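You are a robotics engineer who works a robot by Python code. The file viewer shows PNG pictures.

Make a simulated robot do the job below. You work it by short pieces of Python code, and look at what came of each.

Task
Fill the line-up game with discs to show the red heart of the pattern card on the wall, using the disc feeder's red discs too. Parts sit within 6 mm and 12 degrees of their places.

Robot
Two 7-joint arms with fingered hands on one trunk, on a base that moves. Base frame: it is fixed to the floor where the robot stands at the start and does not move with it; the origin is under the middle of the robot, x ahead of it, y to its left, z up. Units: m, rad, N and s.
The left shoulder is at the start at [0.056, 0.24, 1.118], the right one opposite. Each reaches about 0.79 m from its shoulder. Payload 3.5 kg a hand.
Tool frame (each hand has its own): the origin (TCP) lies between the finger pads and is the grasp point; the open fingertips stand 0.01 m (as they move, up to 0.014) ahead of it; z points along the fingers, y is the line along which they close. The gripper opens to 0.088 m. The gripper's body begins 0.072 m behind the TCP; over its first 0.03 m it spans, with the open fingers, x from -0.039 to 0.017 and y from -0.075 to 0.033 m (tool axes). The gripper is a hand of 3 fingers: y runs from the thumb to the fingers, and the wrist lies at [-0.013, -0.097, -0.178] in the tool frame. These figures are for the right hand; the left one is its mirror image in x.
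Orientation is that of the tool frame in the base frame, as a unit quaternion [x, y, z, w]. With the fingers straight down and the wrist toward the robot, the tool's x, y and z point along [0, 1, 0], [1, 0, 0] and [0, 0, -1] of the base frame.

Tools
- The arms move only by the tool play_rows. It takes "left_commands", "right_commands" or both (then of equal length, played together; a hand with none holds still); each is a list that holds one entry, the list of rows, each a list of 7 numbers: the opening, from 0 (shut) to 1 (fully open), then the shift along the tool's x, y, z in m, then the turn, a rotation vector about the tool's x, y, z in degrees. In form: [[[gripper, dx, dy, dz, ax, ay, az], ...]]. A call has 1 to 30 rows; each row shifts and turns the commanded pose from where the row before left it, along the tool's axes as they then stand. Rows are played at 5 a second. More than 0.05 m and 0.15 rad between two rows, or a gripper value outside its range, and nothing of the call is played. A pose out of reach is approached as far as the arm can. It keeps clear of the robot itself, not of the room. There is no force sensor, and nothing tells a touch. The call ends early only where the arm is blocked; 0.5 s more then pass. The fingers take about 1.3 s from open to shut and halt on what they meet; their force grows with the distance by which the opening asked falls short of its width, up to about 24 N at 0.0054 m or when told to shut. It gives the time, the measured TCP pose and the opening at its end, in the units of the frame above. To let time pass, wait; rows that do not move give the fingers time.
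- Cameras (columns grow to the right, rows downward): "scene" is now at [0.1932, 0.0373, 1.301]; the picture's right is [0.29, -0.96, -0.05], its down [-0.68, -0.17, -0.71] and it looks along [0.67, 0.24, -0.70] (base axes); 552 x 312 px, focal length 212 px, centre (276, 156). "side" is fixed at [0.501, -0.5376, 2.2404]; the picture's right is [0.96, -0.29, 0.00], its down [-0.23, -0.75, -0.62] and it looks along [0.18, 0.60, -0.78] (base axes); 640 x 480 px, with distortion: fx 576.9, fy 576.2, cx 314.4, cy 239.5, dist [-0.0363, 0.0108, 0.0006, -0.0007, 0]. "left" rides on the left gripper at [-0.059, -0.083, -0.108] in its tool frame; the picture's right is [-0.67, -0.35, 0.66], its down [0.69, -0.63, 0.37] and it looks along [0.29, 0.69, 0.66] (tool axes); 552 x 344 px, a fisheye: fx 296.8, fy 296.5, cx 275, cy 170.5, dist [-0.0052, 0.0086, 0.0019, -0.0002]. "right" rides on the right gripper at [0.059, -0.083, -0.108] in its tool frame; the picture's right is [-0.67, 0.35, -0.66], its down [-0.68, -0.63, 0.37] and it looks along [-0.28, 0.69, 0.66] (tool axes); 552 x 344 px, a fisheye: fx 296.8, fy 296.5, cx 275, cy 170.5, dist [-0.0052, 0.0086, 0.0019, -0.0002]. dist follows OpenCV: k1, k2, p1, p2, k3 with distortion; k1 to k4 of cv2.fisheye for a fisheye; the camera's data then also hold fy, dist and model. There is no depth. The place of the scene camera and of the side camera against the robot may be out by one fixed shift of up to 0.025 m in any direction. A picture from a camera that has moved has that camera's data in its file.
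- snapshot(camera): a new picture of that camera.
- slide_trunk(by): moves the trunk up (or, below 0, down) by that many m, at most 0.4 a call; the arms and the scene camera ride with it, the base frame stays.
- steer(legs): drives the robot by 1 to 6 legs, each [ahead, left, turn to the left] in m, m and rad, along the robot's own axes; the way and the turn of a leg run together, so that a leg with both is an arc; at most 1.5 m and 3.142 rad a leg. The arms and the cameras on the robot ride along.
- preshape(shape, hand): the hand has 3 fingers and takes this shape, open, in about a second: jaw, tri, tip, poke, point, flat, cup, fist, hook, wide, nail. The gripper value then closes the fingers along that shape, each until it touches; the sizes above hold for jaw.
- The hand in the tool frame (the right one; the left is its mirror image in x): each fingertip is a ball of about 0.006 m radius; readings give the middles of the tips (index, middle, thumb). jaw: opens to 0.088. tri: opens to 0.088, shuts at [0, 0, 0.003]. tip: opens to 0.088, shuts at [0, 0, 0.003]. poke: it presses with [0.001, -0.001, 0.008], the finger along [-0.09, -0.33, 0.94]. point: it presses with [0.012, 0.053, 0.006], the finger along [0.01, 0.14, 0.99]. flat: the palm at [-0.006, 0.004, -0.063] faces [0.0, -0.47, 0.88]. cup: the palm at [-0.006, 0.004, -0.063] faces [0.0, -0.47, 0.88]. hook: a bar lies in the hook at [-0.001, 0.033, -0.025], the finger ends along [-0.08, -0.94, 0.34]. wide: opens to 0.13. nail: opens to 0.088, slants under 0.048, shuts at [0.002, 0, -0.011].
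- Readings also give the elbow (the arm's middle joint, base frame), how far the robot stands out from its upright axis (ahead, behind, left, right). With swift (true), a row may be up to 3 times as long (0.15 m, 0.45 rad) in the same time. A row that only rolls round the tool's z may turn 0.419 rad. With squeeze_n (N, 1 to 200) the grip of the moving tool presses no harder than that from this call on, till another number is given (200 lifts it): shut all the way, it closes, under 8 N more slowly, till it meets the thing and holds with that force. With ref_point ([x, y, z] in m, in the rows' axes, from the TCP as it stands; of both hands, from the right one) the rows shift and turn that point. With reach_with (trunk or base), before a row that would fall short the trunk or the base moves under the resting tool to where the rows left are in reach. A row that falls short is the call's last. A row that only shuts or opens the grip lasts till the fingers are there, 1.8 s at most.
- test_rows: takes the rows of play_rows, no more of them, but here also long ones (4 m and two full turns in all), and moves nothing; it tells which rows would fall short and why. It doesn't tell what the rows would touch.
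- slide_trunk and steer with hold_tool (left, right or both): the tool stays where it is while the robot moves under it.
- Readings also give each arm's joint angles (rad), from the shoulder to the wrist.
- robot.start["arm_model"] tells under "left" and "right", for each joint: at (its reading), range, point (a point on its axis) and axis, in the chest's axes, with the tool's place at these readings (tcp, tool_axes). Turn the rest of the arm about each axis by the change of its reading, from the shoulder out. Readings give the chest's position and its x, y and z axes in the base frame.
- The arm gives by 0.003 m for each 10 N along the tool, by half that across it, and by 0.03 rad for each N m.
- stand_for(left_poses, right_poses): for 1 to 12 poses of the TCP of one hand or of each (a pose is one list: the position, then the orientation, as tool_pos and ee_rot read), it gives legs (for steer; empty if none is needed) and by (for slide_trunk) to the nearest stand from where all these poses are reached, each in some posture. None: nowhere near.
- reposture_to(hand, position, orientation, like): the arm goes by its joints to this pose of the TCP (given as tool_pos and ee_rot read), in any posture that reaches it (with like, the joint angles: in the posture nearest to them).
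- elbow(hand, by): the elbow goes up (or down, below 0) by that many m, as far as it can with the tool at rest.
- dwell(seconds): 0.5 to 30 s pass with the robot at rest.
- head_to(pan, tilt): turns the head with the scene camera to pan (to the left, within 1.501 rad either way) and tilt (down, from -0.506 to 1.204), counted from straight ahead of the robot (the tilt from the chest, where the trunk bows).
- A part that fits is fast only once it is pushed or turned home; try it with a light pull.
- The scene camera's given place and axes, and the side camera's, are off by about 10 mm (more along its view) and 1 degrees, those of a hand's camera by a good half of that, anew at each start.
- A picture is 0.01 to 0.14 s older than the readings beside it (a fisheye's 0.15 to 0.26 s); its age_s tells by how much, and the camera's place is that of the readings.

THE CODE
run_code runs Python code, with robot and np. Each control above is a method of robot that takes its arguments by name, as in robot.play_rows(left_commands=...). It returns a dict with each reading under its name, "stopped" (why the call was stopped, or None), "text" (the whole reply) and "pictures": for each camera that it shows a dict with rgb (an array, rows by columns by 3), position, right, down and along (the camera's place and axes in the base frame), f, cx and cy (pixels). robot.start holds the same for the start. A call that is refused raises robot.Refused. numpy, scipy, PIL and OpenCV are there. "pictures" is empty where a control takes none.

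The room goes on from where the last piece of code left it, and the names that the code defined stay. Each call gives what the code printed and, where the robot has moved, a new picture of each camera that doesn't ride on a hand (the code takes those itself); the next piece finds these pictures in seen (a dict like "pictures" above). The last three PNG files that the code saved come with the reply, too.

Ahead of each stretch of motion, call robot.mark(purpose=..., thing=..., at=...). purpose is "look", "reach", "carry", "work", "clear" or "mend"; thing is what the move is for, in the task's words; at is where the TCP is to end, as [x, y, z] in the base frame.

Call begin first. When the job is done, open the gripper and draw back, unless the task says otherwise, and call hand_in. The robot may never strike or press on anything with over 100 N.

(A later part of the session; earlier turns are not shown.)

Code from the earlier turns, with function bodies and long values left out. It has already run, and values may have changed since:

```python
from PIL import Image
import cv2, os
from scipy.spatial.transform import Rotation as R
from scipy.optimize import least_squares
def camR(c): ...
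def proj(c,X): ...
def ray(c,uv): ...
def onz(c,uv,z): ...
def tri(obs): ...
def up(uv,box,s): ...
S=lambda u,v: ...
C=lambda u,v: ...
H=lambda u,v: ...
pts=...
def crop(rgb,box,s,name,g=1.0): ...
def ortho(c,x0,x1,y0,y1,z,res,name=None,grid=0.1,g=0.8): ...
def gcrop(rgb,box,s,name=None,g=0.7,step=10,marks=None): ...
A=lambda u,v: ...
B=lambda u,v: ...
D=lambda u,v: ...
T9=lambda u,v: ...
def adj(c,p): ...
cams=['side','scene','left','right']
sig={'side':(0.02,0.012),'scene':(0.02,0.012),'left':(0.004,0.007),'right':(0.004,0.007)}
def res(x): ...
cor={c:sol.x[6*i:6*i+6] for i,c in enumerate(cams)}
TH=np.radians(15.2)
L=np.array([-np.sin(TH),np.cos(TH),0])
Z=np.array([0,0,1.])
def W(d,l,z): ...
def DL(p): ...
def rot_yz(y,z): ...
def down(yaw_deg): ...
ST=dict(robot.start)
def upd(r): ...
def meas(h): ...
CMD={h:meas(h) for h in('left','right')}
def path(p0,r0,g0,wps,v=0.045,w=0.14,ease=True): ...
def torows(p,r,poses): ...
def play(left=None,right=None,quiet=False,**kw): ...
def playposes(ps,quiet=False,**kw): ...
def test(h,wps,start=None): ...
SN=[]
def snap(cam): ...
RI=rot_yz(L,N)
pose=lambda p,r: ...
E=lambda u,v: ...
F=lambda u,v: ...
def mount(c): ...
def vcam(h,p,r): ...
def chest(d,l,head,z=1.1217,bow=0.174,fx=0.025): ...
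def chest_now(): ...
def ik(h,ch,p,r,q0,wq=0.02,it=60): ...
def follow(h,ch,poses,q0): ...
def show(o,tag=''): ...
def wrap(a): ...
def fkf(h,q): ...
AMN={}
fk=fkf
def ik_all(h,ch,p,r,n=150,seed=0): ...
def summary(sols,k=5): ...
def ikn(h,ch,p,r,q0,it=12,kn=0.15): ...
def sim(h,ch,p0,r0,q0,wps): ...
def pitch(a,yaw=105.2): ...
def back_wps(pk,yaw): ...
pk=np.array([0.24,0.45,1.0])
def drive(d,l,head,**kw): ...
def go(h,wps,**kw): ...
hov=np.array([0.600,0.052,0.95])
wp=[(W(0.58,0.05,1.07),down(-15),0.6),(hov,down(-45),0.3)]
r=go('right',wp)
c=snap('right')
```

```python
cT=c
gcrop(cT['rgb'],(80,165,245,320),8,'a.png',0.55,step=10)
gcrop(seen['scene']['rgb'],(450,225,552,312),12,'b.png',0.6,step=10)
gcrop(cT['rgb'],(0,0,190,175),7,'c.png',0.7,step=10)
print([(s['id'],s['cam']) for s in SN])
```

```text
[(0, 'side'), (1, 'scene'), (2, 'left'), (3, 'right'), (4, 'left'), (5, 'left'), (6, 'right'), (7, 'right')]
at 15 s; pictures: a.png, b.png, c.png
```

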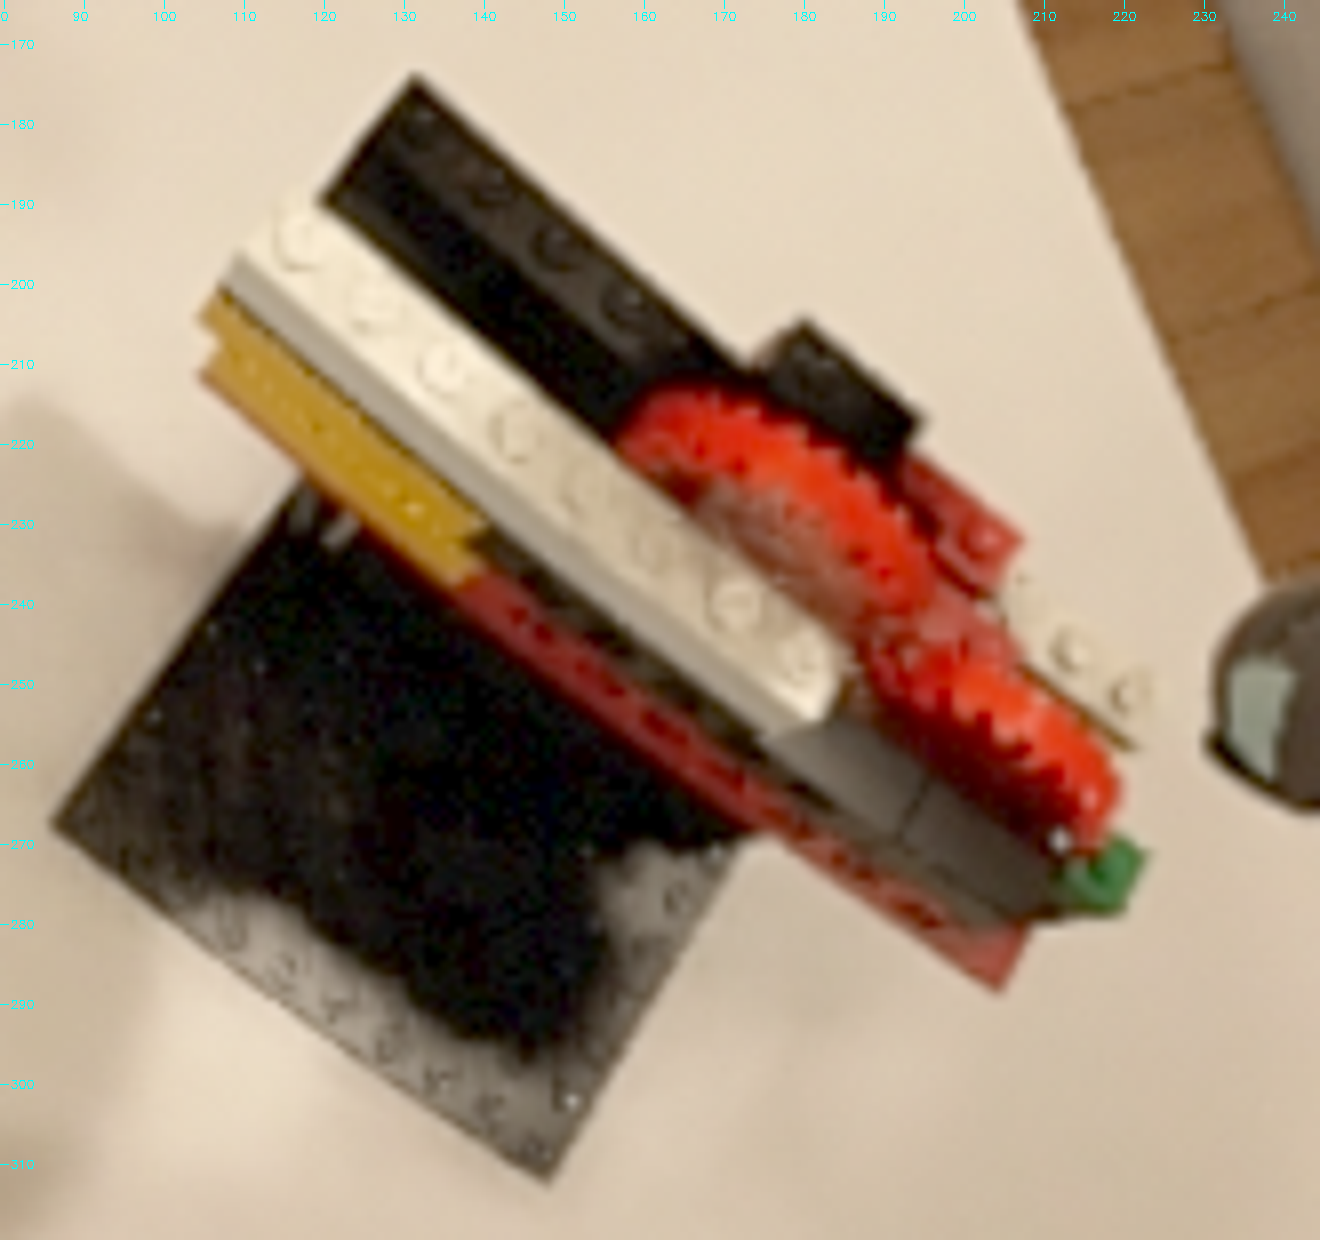

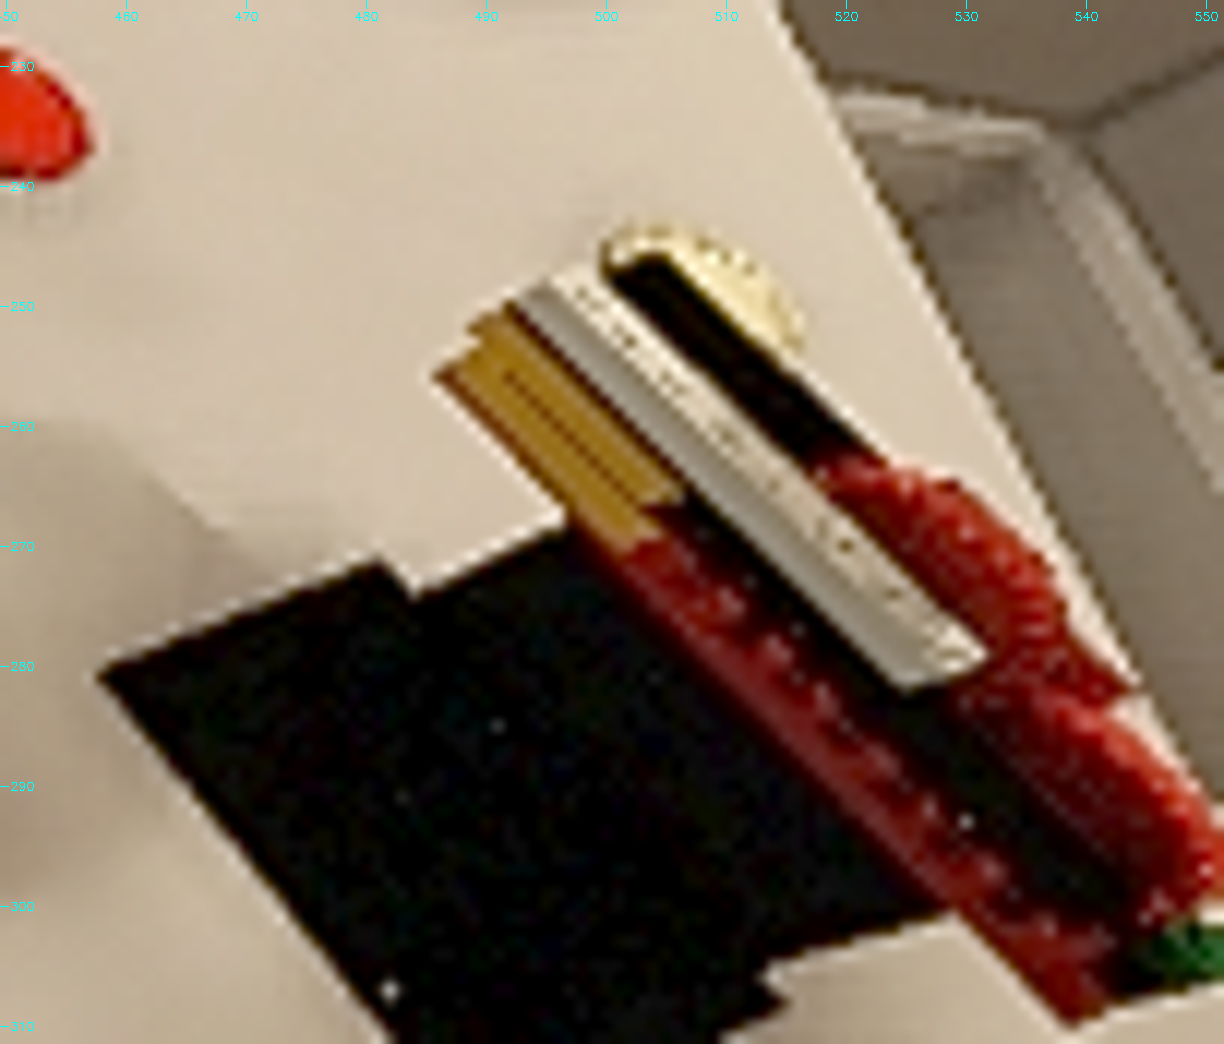

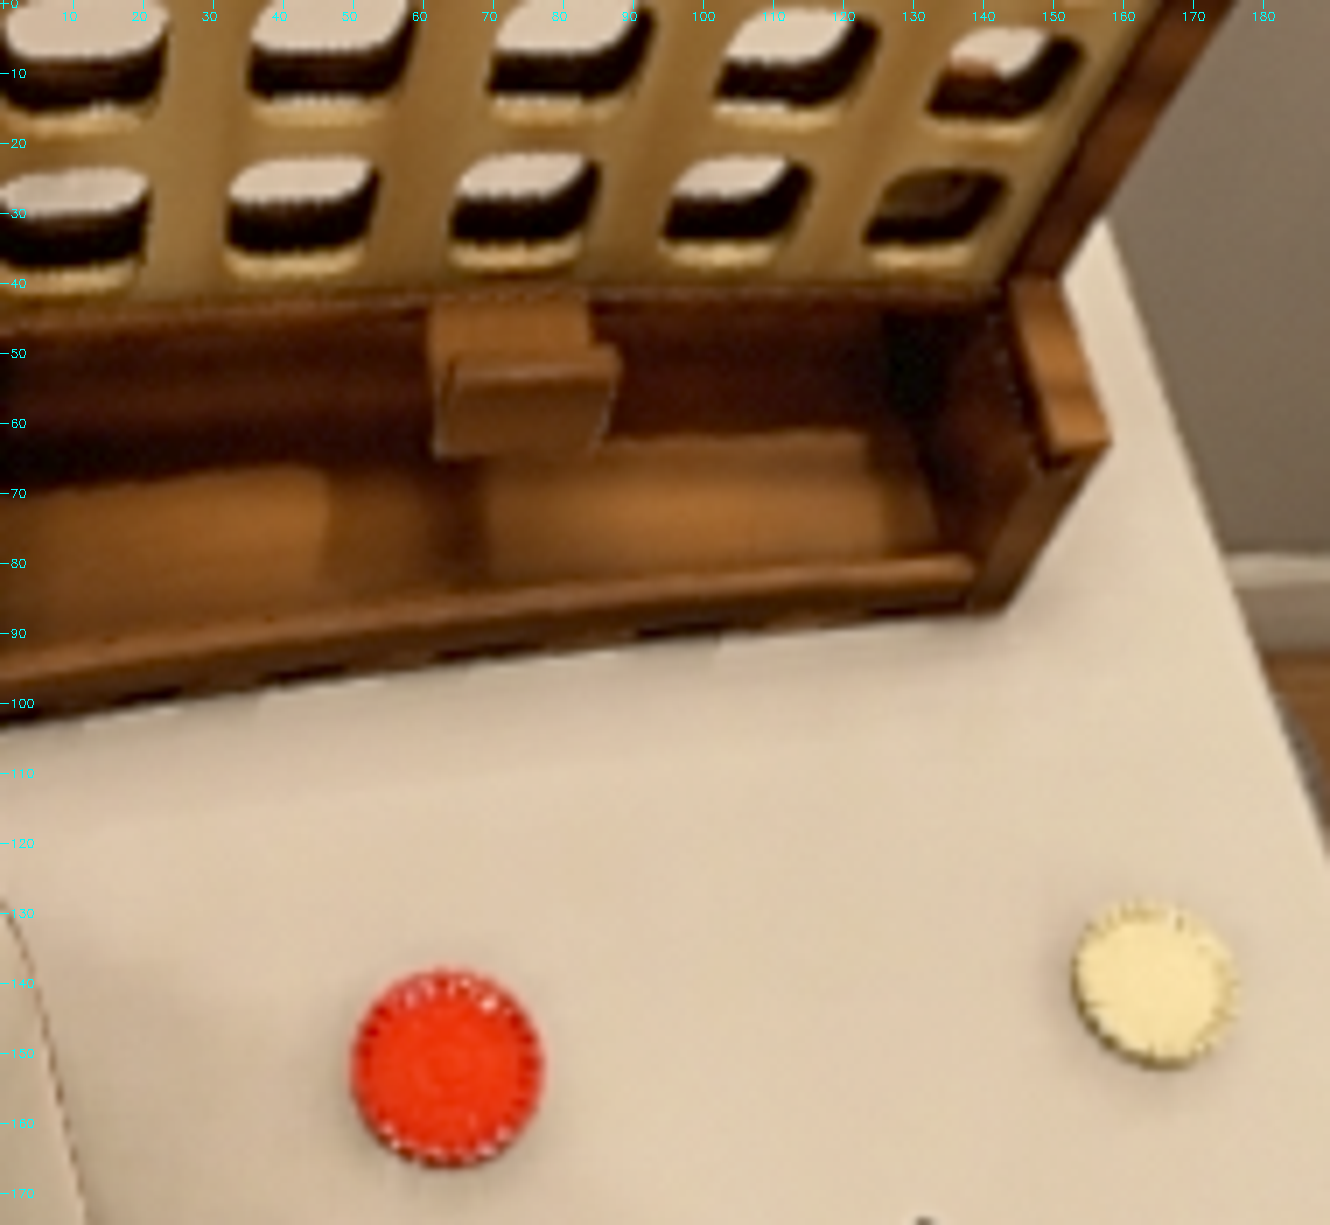

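```python
sc=snap('scene'); print(sc['id'])
OBS={}
idx={'side':0,'scene':1,'left':2,'right':3}
for k,o in pts.items():
    if k in('bin_a','bin_b','tw_d1','tw_d2','tw_white','g_top_r','tablecorner'): continue
    OBS[k]={idx[c]:np.array(uv) for c,uv in o.items()}
def ob(i,f,**kw):
    for k,uv in kw.items(): OBS.setdefault(k,{})[i]=np.array(f(*uv))
ob(6,H,cream1=(525,895),rt1=(362,923),rt2=(303,885),rt3=(245,845),rt4=(329,982),rt5=(268,943),rt6=(208,903),cnt_btn=(826,651),blackknob=(777,535),red3=(855,620),cream2=(987,1014),green_a=(543,965),green_b=(689,963),leverend=(355,640),blackpin=(598,612),
   ct1=(142,624),ct2=(177,685),ct3=(86,661),ct4=(123,724),ct5=(32,700),ct6=(70,764))
ob(4,H,blackknob=(1157,50),leverend=(1359,577),blackpin=(1303,168),ct1=(1311,927),ct2=(1406,874),ct4=(1452,967))
ob(5,H,leverend=(1009,857),blackpin=(1265,833))
ob(2,H,leverend=(911,705),blackpin=(834,463))
ob(0,S,ct1=(286,506),ct2=(295,544),ct3=(242,520),ct4=(249,555),ct5=(196,532),ct6=(204,569))
T8=lambda u,v:up((u,v),(80,165),8); G7=lambda u,v:up((u,v),(0,0),7); Q=lambda u,v:up((u,v),(450,225),12)
ob(7,G7,red2=(446,1066),cream2=(1155,983),g_base_fr=(1004,612))
ob(7,T8,tw_a=(50,825),tw_b=(552,1186),tw_green=(1105,875),tw_blk=(415,72),tw_w0=(238,252),tw_red=(1003,996),tw_yel=(197,375),tw_w1=(820,720))
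ob(8,Q,tw_a=(97,677),tw_blk=(665,250),tw_w0=(545,283),tw_red=(1075,1030),tw_yel=(432,376),tw_w1=(952,676))
ob(3,T9,tw_blk=(628,187),tw_w0=(512,165),tw_red=(520,797),tw_yel=(438,272),tw_w1=(562,505))
gcrop(sc['rgb'],(200,140,552,312),4.5,'a.png',0.7,step=20)
c=SN[7]; 
gcrop(c['rgb'],(220,160,330,290),9,'b.png',0.5,marks=proj(c,c['tp']+c['tr'].apply(c['tips'])))
c=SN[6]
gcrop(c['rgb'],(190,130,330,335),6,'c.png',0.5,marks=proj(c,c['tp']+c['tr'].apply(c['tips'])))
for s in SN:
    if 'tp' in s: print(s['id'],mount(s)[0],R.from_matrix(mount(s)[1]).as_rotvec())
```

```text
8
2 [-0.0583 -0.0827 -0.1093] [-0.7234 -0.8182 -2.2833]
3 [ 0.0592 -0.083  -0.1064] [-0.7262  0.8187  2.2841]
4 [-0.0601 -0.0831 -0.1079] [-0.7242 -0.8159 -2.2828]
5 [-0.0589 -0.0823 -0.1077] [-0.7228 -0.8157 -2.2823]
6 [ 0.0603 -0.0845 -0.1045] [-0.7293  0.8179  2.2848]
7 [ 0.0596 -0.0853 -0.108 ] [-0.7226  0.8163  2.2828]
at 15 s; pictures: a.png, b.png, c.png
```

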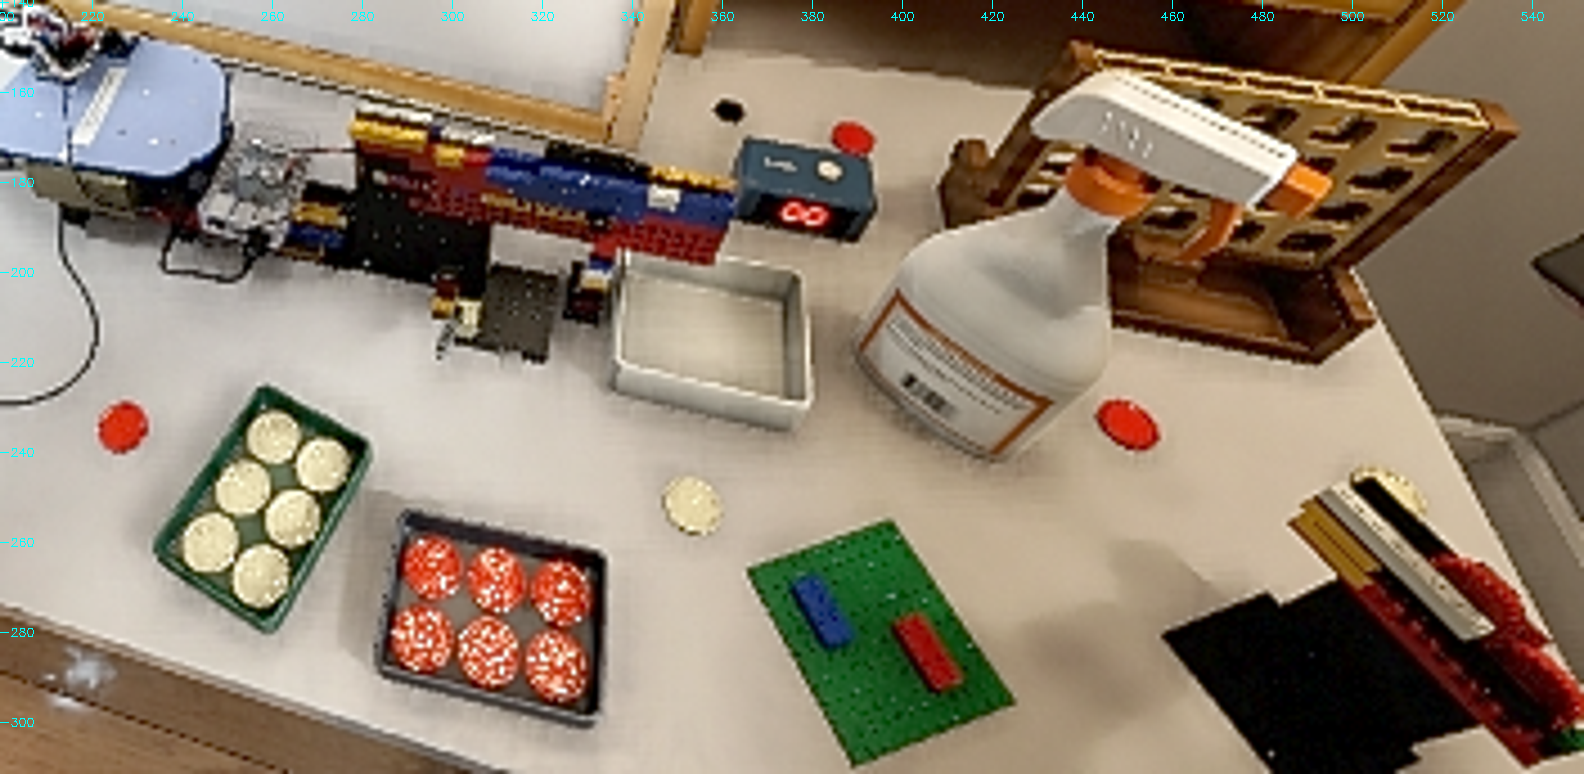

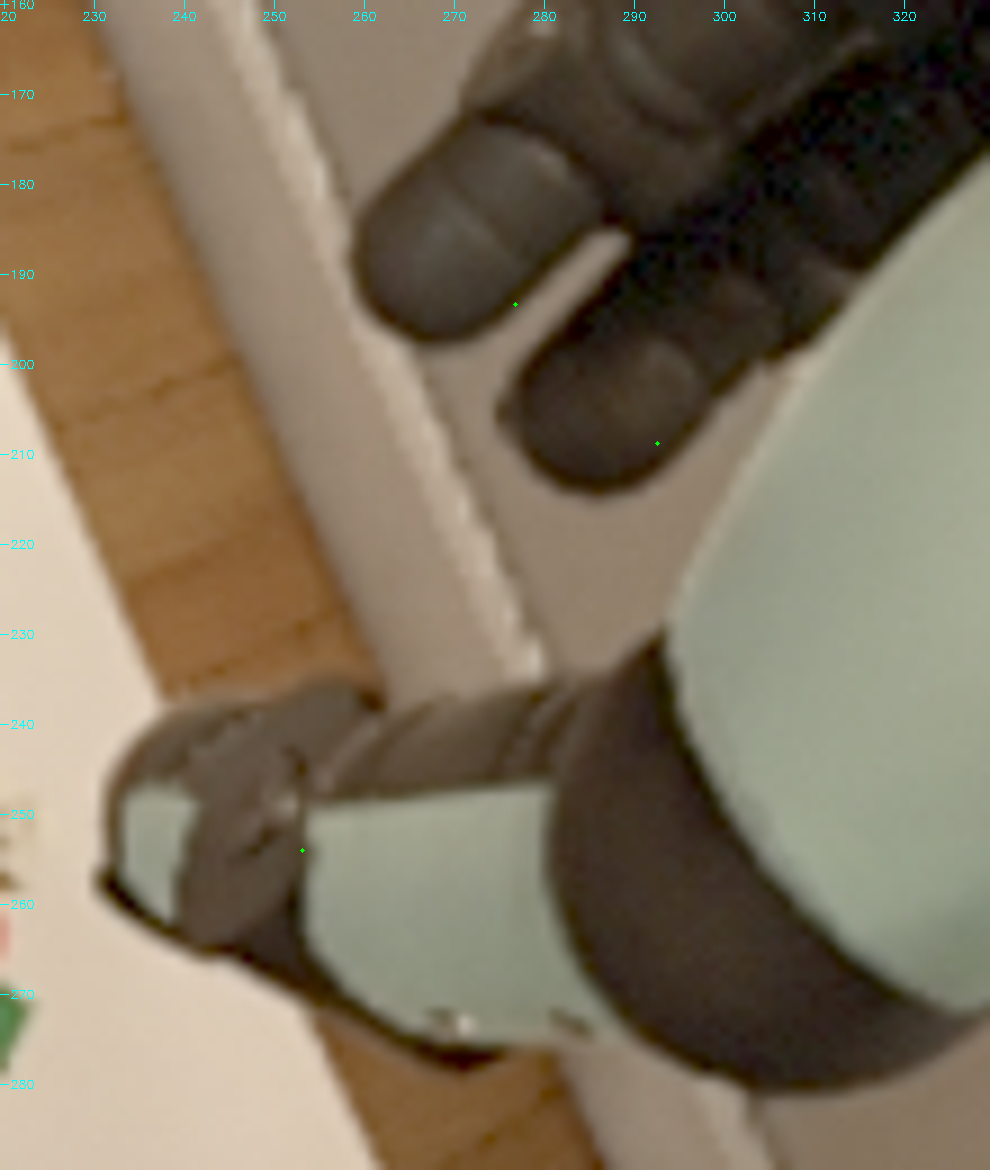

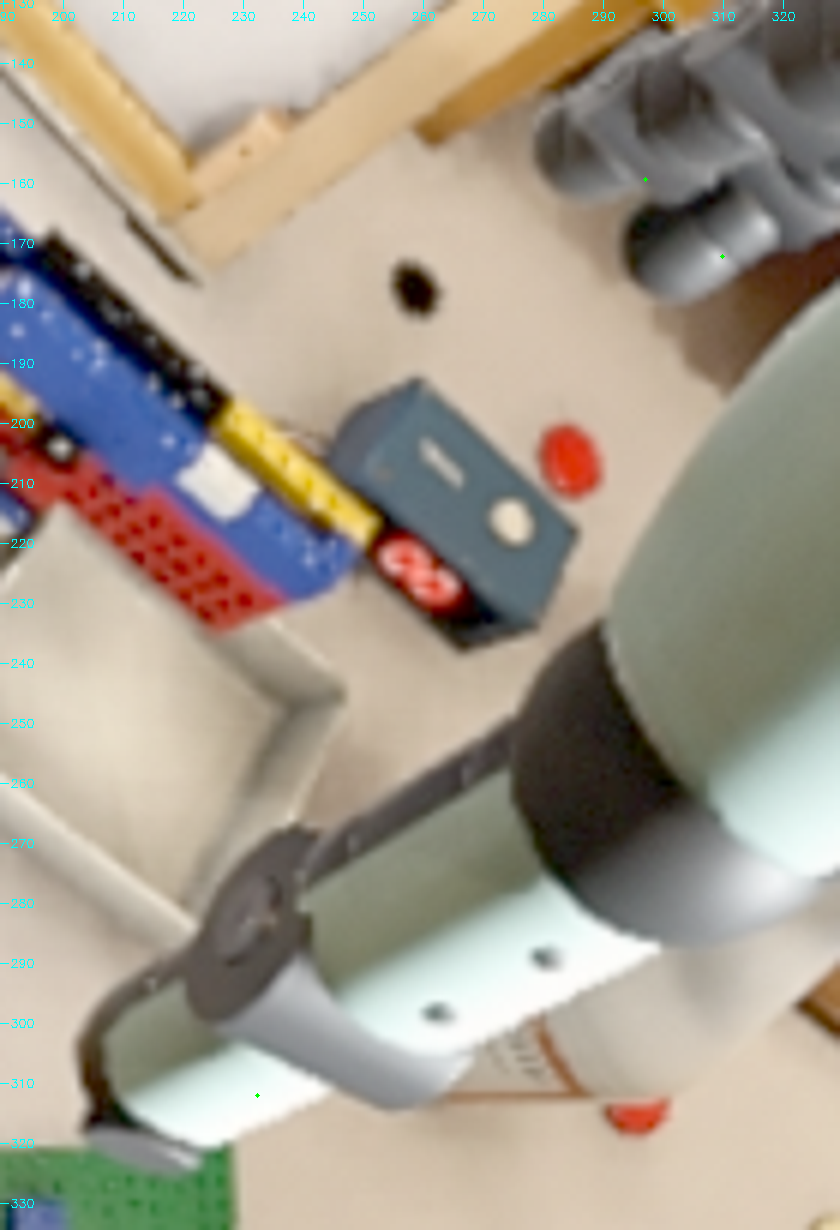

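```python
U=lambda u,v:up((u,v),(200,140),4.5)
ob(8,U,red1=(123,427),ct1=(274,436),ct2=(323,464),ct3=(243,488),ct4=(293,518),ct5=(209,543),ct6=(261,576),rt3=(433,567),rt2=(496,579),rt1=(562,592),rt6=(421,638),rt5=(488,652),rt4=(557,666),cream1=(692,504),red2=(1127,424),
  green_a=(747,570),green_b=(891,520),green_c=(1016,702),green_d=(854,767),blackknob=(729,110),red3=(852,137),cnt_btn=(829,168),g_base_fr=(1320,364),blackpin=(597,222))
TIPOBS=[(7,0,(268.4,188.1)),(7,1,(285.8,204.5)),(6,0,(287.0,154.8)),(6,1,(302.8,170.3))]
NOM={'right':(np.array([0.059,-0.083,-0.108]),R.from_rotvec([-0.7245,0.8172,2.2833])),'left':(np.array([-0.059,-0.083,-0.108]),R.from_rotvec([-0.7235,-0.8166,-2.2828]))}
def setcam(c,pos,Rm):
    c=dict(c); c['position']=pos; c['right'],c['down'],c['along']=Rm.T; return c
def basecam(c,src):
    if src=='tcp' and 'tp' in c:
        m=NOM[c['cam']]; return setcam(c,c['tp']+c['tr'].apply(m[0]),(c['tr']*m[1]).as_matrix())
    return c
def toolcam(h,p): 
    m=NOM[h]; return adj(setcam(SN[idx[h]],m[0],m[1].as_matrix()),p)
flat=['green_a','green_b','green_c','green_d','tw_a','tw_b','tw_c','g_base_fr']; discs=['cream1','red2','cream2','red1','red3']
def BA(src,sp=0.0007,sr=0.0015,verbose=True):
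    ids=sorted({i for o in OBS.values() for i in o}); nm=[k for k in OBS if len(OBS[k])>1]
    X0=np.array([tri([(adj(SN[i],cor[SN[i]['cam']]),uv) for i,uv in OBS[k].items()])[0] for k in nm])
    byi={i:([j for j,k in enumerate(nm) if i in OBS[k]],np.array([OBS[k][i] for k in nm if i in OBS[k]])) for i in ids}
    bc={i:basecam(SN[i],src) for i in ids}; n0=26+6*len(ids)
    fi=[j for j,k in enumerate(nm) if k in flat]; di=[j for j,k in enumerate(nm) if k in discs]
    def cams_(x): return {i:adj(bc[i],x[6*cams.index(SN[i]['cam']):][:6]+x[26+6*n:32+6*n]) for n,i in enumerate(ids)}
    def res(x):
        cs=cams_(x); X=x[n0:].reshape(-1,3); r=[]
        for i in ids: r.append(((proj(cs[i],X[byi[i][0]])-byi[i][1])/0.4).ravel())
        r.append((X[fi,2]-x[24]-0.001)/0.0015); r.append((X[di,2]-x[24]-0.0045)/0.001)
        for n,c in enumerate(cams): r.append(x[6*n:6*n+3]/sig[c][0]); r.append(x[6*n+3:6*n+6]/sig[c][1])
        for n,i in enumerate(ids):
            k=2 if SN[i]['cam']=='scene' else 1
            r.append(x[26+6*n:29+6*n]/(sp*k)); r.append(x[29+6*n:32+6*n]/(sr*k))
        for i,t,uv in TIPOBS:
            h=SN[i]['cam']; r.append((proj(toolcam(h,x[6*cams.index(h):][:6]),SN[i]['tips'][t])[0]-uv)/1.0)
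        r.append([x[25]])
        return np.concatenate(r)
    s=least_squares(res,np.r_[np.concatenate([cor[c] for c in cams]),0.741,0,np.zeros(6*len(ids)),X0.ravel()],loss='soft_l1',x_scale=0.001)
    x=s.x; out=dict(cor={c:x[6*n:6*n+6] for n,c in enumerate(cams)},zt=x[24],X=dict(zip(nm,x[n0:].reshape(-1,3))),cams=cams_(x),cost=s.cost)
    if verbose:
        print(src,'cost',round(s.cost,1),'table',round(x[24],4)); 
        for c in cams: print('  ',c,out['cor'][c]*1000)
        for n,i in enumerate(ids): print('   snap',i,SN[i]['cam'],(x[26+6*n:32+6*n]*1000).round(1))
        for k in nm:
            e={i:np.round(proj(out['cams'][i],out['X'][k])[0]-uv,1).tolist() for i,uv in OBS[k].items()}
            if max(np.abs(v).max() for v in e.values())>1: print('   bad',k,e)
        print('   tips',[np.round(proj(toolcam(SN[i]['cam'],out['cor'][SN[i]['cam']]),SN[i]['tips'][t])[0]-uv,1).tolist() for i,t,uv in TIPOBS])
    return out
b1=BA('cam'); b2=BA('tcp')
for k in b2['X']: print(k,DL(b2['X'][k]),((b1['X'][k]-b2['X'][k])*1000).round(1))
```

```text
cam cost 57.4 table 0.7407
   side [-10.6466   8.3202  -5.8945  -6.173   11.2775  -0.2041]
   scene [ -5.4658  -4.8276 -27.0273  -7.7325  10.9174   0.3634]
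   left [-2.5114 -4.154   1.3785 -5.2331  1.128  -3.709 ]
   right [ 3.3077  4.1168  0.9332  1.2318 -4.2449 -0.9675]
   snap 0 side [-0.   0.  -0.  -0.1  0.1 -0. ]
   snap 1 scene [ 0.   0.8 -0.5 -1.9 -0.4 -0.7]
   snap 2 left [-0.6  0.2 -0.3 -0.2 -0.3  0.7]
   snap 3 right [-0.1 -0.2 -0.1  0.2 -0.8 -1. ]
   snap 4 left [ 0.5 -0.2  0.1  0.4  0.2 -0.5]
   snap 5 left [ 0.  -0.1  0.3 -0.4  0.1 -0.3]
   snap 6 right [ 2.5  0.5 -0.3 -0.7  0.9  0.1]
   snap 7 right [-1.2  0.1  0.3  0.2 -0.2  0.8]
   snap 8 scene [-0.  -0.9  0.4  1.3  0.9  0.7]
   tips [[0.7, 0.1], [-0.4, -0.3], [0.8, 0.8], [-1.7, -1.5]]
tcp cost 59.5 table 0.7403
   side [ -7.6129   5.8527 -12.5538  -7.3154  10.5403   0.663 ]
   scene [ -4.6506  -5.7369 -28.8592  -7.9871  10.5913   0.7981]
   left [-2.7803 -5.3192  0.1765 -5.4404  0.3839 -3.5823]
   right [ 3.0529  3.9396  0.564  -0.3975 -2.416  -0.2187]
   snap 0 side [-0.   0.  -0.  -0.1  0.1  0. ]
   snap 1 scene [ 0.2  0.8 -0.7 -2.3  0.1 -0.8]
   snap 2 left [-1.8  0.1 -0.6 -0.  -0.5  0.4]
   snap 3 right [ 0.3 -0.   0.1 -0.1  0.1 -0.8]
   snap 4 left [ 0.8 -0.   0.2  0.1  0.3 -0.1]
   snap 5 left [ 0.1 -0.2  0.3 -0.3  0.2 -0.4]
   snap 6 right [ 1.   1.1 -0.  -1.2  1.1  0.4]
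   snap 7 right [-1.9  0.2 -0.2  0.5 -1.2  0.3]
   snap 8 scene [-0.3 -0.9  0.6  1.6  0.4  0.8]
   tips [[0.7, -0.1], [-0.5, -0.5], [0.7, 0.7], [-1.9, -1.7]]
cream1 [0.6122 0.1946 0.7446] [-0.6  0.5  0.3]
red2 [ 0.7321 -0.0603  0.7441] [-1.3  1.4  0.6]
cream2 [ 0.7234 -0.1902  0.7445] [-1.2  2.   0.4]
green_a [0.5847 0.1637 0.7416] [-0.5  0.6  0.2]
green_b [0.6344 0.0832 0.7435] [-0.7  0.8  0.4]
green_c [0.5546 0.033  0.7424] [-0.5  0.9  0.4]
green_d [0.5043 0.1136 0.7409] [-0.2  0.7  0.2]
cnt_btn [0.858  0.1165 0.789 ] [-1.8  0.5  0.5]
red1 [0.5693 0.5435 0.7445] [-0.2 -0.9  0.4]
greenbtn [0.5584 0.7562 0.7661] [ 0.  -1.3 -0.1]
knob [0.5589 0.8006 0.7746] [ 0.  -1.5 -0.1]
g_base_fr [ 0.8074 -0.1862  0.7416] [-1.5  2.   0.5]
g_div45 [ 0.8544 -0.1385  0.9225] [-2.1  1.4 -0.1]
g_div34 [ 0.8548 -0.1015  0.9231] [-2.1  1.2 -0. ]
g_div23 [ 0.8547 -0.0643  0.9238] [-2.1  1.1 -0. ]
g_div12 [ 0.8561 -0.0267  0.9239] [-2.   0.9  0. ]
nozzle [0.6909 0.0022 1.0001] [-1.5  0.6 -0.3]
tw_a [ 0.6093 -0.0474  0.7401] [-1.   1.3  0.7]
tw_b [ 0.5424 -0.0893  0.7415] [-0.7  1.4  0.7]
tw_c [ 0.58   -0.1489  0.7417] [-0.7  1.7  0.5]
tw_green [ 0.5625 -0.1275  0.8473] [-0.8  1.4  0.3]
blackknob [0.9449 0.1739 0.7445] [-2.   0.3  0.5]
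bin_c [0.7693 0.1389 0.7776] [-1.3  0.5  0.4]
rt1 [0.5433 0.2636 0.7506] [-0.2  0.4 -0.1]
rt2 [0.5406 0.2993 0.7494] [-0.1  0.3 -0.1]
rt3 [0.5377 0.3346 0.75  ] [-0.1  0.1 -0.1]
rt4 [0.5068 0.2618 0.7515] [-0.1  0.4 -0.2]
rt5 [0.5043 0.2974 0.7503] [-0.   0.3 -0.2]
rt6 [0.5015 0.3328 0.75  ] [ 0.   0.2 -0.2]
red3 [0.9375 0.0813 0.7448] [-1.8  0.4  0.4]
leverend [0.6528 0.3558 0.7799] [-0.4 -0.1 -0.4]
blackpin [0.7224 0.2744 0.8531] [-0.8  0.2 -0.3]
ct1 [0.5849 0.4456 0.7547] [-0.1 -0.4 -0. ]
ct2 [0.5761 0.4113 0.7516] [-0.1 -0.2 -0. ]
ct3 [0.5506 0.4543 0.7515] [ 0.  -0.4 -0. ]
ct4 [0.5415 0.4192 0.7526] [ 0.  -0.2 -0.1]
ct5 [0.5158 0.4616 0.753 ] [ 0.2 -0.3 -0.2]
ct6 [0.507  0.4268 0.7518] [ 0.2 -0.2 -0.3]
tw_blk [ 0.6543 -0.0841  0.864 ] [-1.   1.3 -0. ]
tw_w0 [ 0.643 -0.063  0.864] [-1.1  1.2  0. ]
tw_red [ 0.5534 -0.1196  0.83  ] [-0.8  1.4  0.3]
tw_yel [ 0.6409 -0.0652  0.8289] [-1.1  1.3  0.3]
tw_w1 [ 0.589  -0.0987  0.8619] [-0.9  1.3  0.1]
at 15 s; pictures: none, as the robot has not moved
```

```python
cor=b2['cor']; XP=b2['X']; CAL=b2['cams']; ZT=0.7405
def cal(c): return adj(basecam(c,'tcp'),cor[c['cam']])
def basis(n):
    n=np.array(n,float); n/=np.linalg.norm(n); a=np.cross(n,[0,0,1.]) if abs(n[2])<0.9 else np.cross(n,[1.,0,0]); a/=np.linalg.norm(a); return n,a,np.cross(n,a)
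def cyl(Cc,n,Rr,t,k=72):
    n,a,b=basis(n); th=np.linspace(0,2*np.pi,k,endpoint=False); ring=Rr*(np.outer(np.cos(th),a)+np.outer(np.sin(th),b))
    return Cc+ring+n*t/2,Cc+ring-n*t/2
def redness(rgb):
    f=rgb.astype(np.float32); return (f[...,0]-0.5*(f[...,1]+f[...,2]))/(f[...,0]+15)
from scipy.ndimage import map_coordinates, gaussian_filter
def view(c,box,s,name,curves=(),pts_=None,g=0.6,step=10):
    im=gcrop(c['rgb'],box,s,None,g,step,marks=None if pts_ is None else proj(c,pts_))
    for cv_ in curves:
        uv=(proj(c,cv_)-box[:2]+0.5)*s
        if np.all(np.abs(uv)<2e4): cv2.polylines(im,[(uv*16).astype(np.int32)],len(uv)>2,(0,255,0),1,cv2.LINE_AA,4)
    if name: Image.fromarray(im).save(name)
    return im
c=CAL[7]
# size of the loose red disc from its outline
m=(redness(c['rgb'])>0.42).astype(np.uint8); m[:130]=0; m[175:]=0; m[:,90:]=0
big=cv2.resize(redness(c['rgb'])[130:175,40:90],None,fx=8,fy=8,interpolation=cv2.INTER_CUBIC)
cn=max(cv2.findContours((big>0.45).astype(np.uint8),cv2.RETR_EXTERNAL,cv2.CHAIN_APPROX_NONE)[0],key=len)[:,0]/8.+[40,130]-0.5+1/16
Pq=onz(c,cn,ZT+0.003); v=(Pq.mean(0)-c['position']); v[2]=0; v/=np.linalg.norm(v); w_=np.cross(Z,v)
print('across',np.ptp(Pq@w_),'along',np.ptp(Pq@v),'tan',np.hypot(*(Pq.mean(0)-c['position'])[:2])/(c['position'][2]-ZT))
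e1=XP['tw_w0']-XP['tw_w1']; e1[2]=0; e1/=np.linalg.norm(e1); e2=np.cross(e1,Z); print(np.degrees(np.arctan2(e1[1],e1[0])))
O=XP['tw_w1']+0.012*e2; O[2]=0
RD=0.0155; TD=0.006
d1=O+e1*0.013+Z*0.860; d2=O-e1*0.016+Z*0.850
cur=[*cyl(d1,e2,RD,TD),*cyl(d2,e2,RD,TD)]
view(CAL[7],(130,190,235,295),11,'a.png',cur); view(CAL[8],(490,240,552,312),15,'b.png',cur); view(CAL[3],(170,115,220,195),13,'c.png',cur)
```

```text
across 0.032684778401244396 along 0.0339378536768381 tan 0.4613278961560177
48.6590119155236
at 15 s; pictures: a.png, b.png, c.png
```

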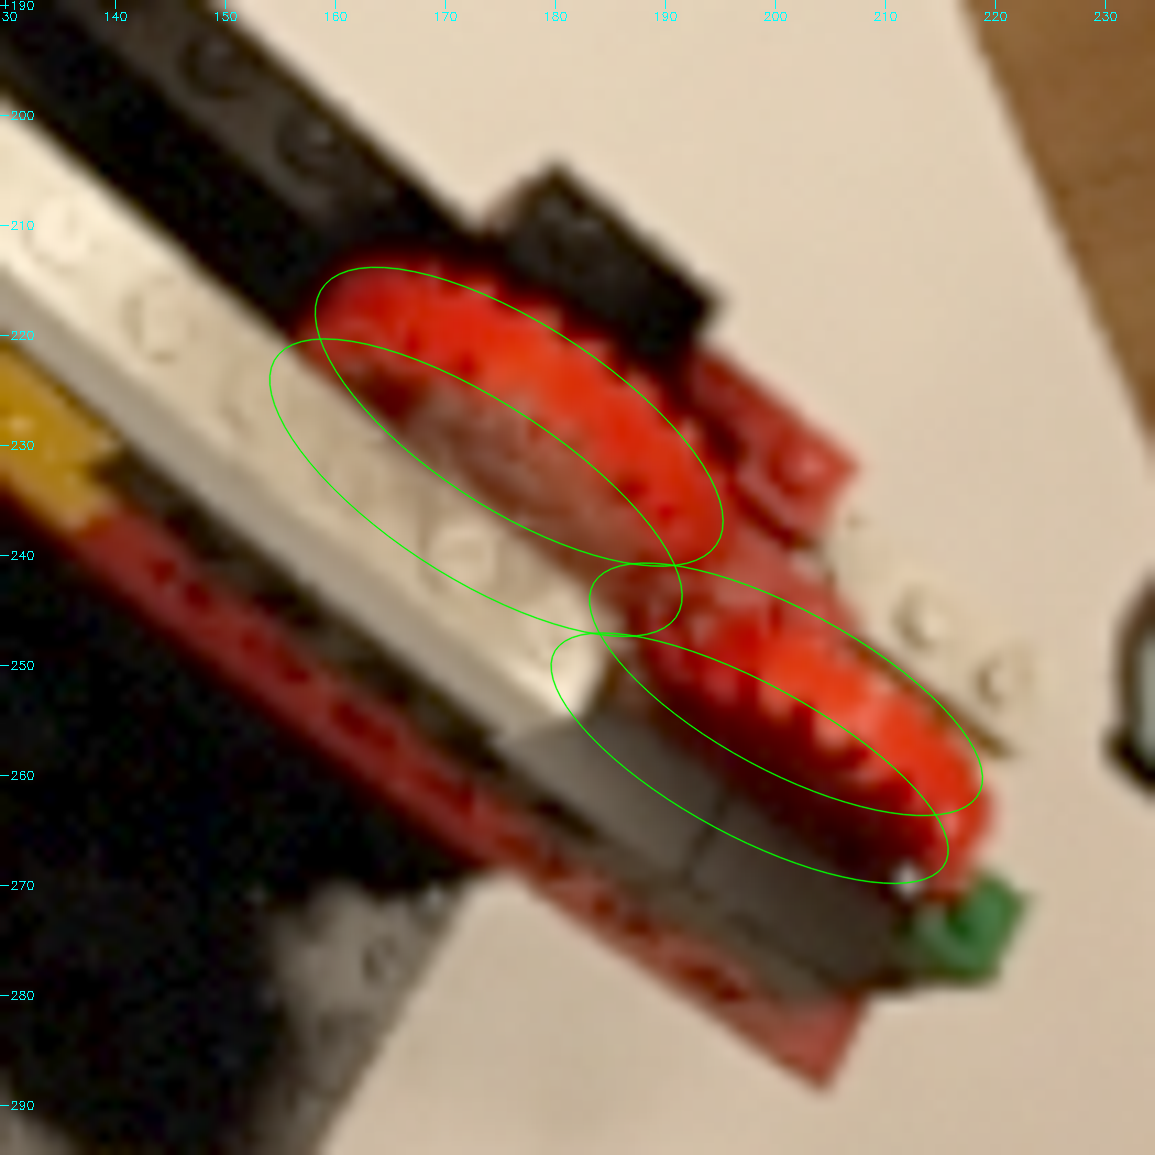

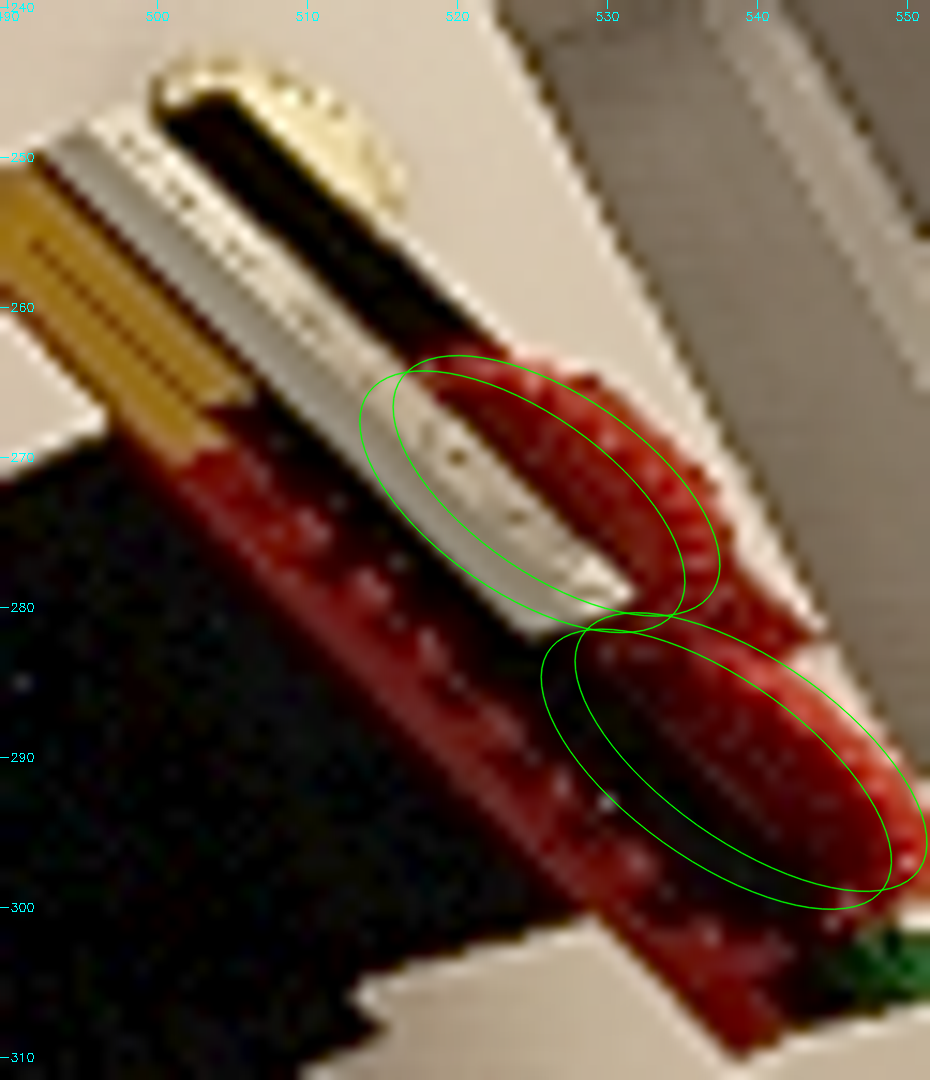

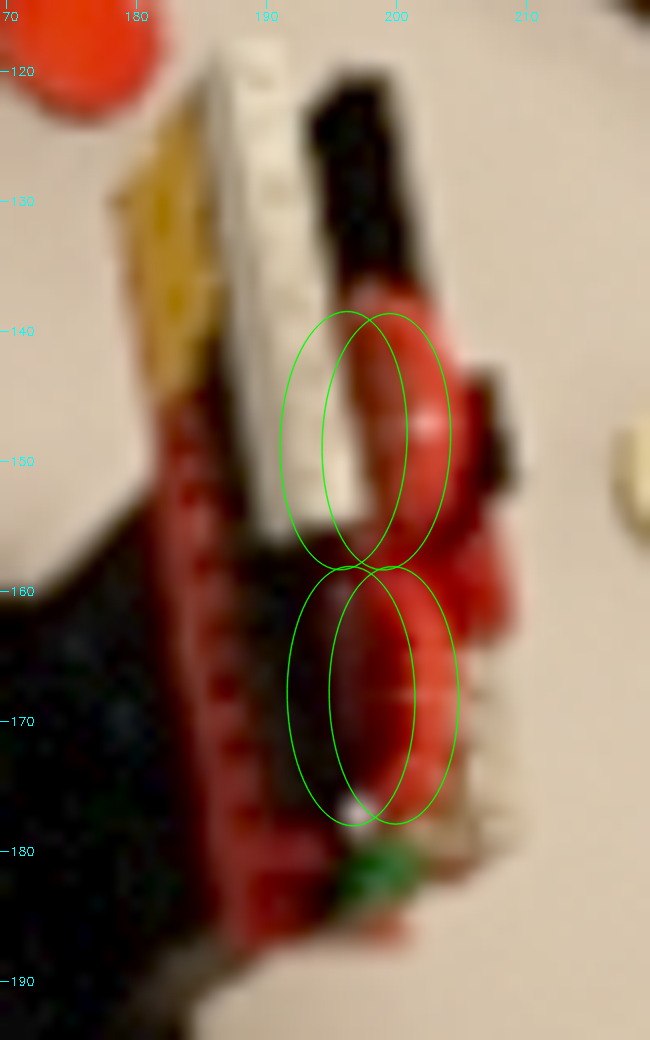

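```python
RD=0.016; TD=0.006
d1=O+e1*0.0135+Z*0.8605; d2=O-e1*0.017+Z*0.8495
yawT=np.degrees(np.arctan2(e2[1],e2[0])); RT=down(yawT); print(yawT)
g1=d1+e1*0.002; g1[2]=0.8752
robot.mark(purpose='reach',thing="disc feeder's red disc",at=g1.tolist())
r=go('right',[(g1+[0,0,0.018],RT,0.25)])
c=snap('right'); cc=cal(c); print(c['id'],mount(c)[0])
wb=np.array([XP['tw_w0'],XP['tw_w1'],XP['tw_w1']+0.008*e2,XP['tw_w0']+0.008*e2])
view(cc,(110,130,330,320),6,'a.png',[*cyl(d1,e2,RD,TD),*cyl(d2,e2,RD,TD),wb],np.vstack([c['tp']+c['tr'].apply(c['tips']),XP['tw_blk'],XP['tw_green'],XP['tw_a'],XP['tw_b']]))
view(cc,(0,0,552,344),2.5,'b.png',step=50)
```

```text
-41.34098808447641
right n 2 t 15.6 dlz [ 0.605  -0.0991  0.8914] err mm [-3.6  1.  -1.8] deg [ 0.05 -0.1   0.14] open 0.0212 j [ 1.99  1.53 -2.2   2.28 -2.66  1.58 -1.34]
9 [ 0.0574 -0.0837 -0.1076]
at 16 s; pictures: scene, side, a.png, b.png
```

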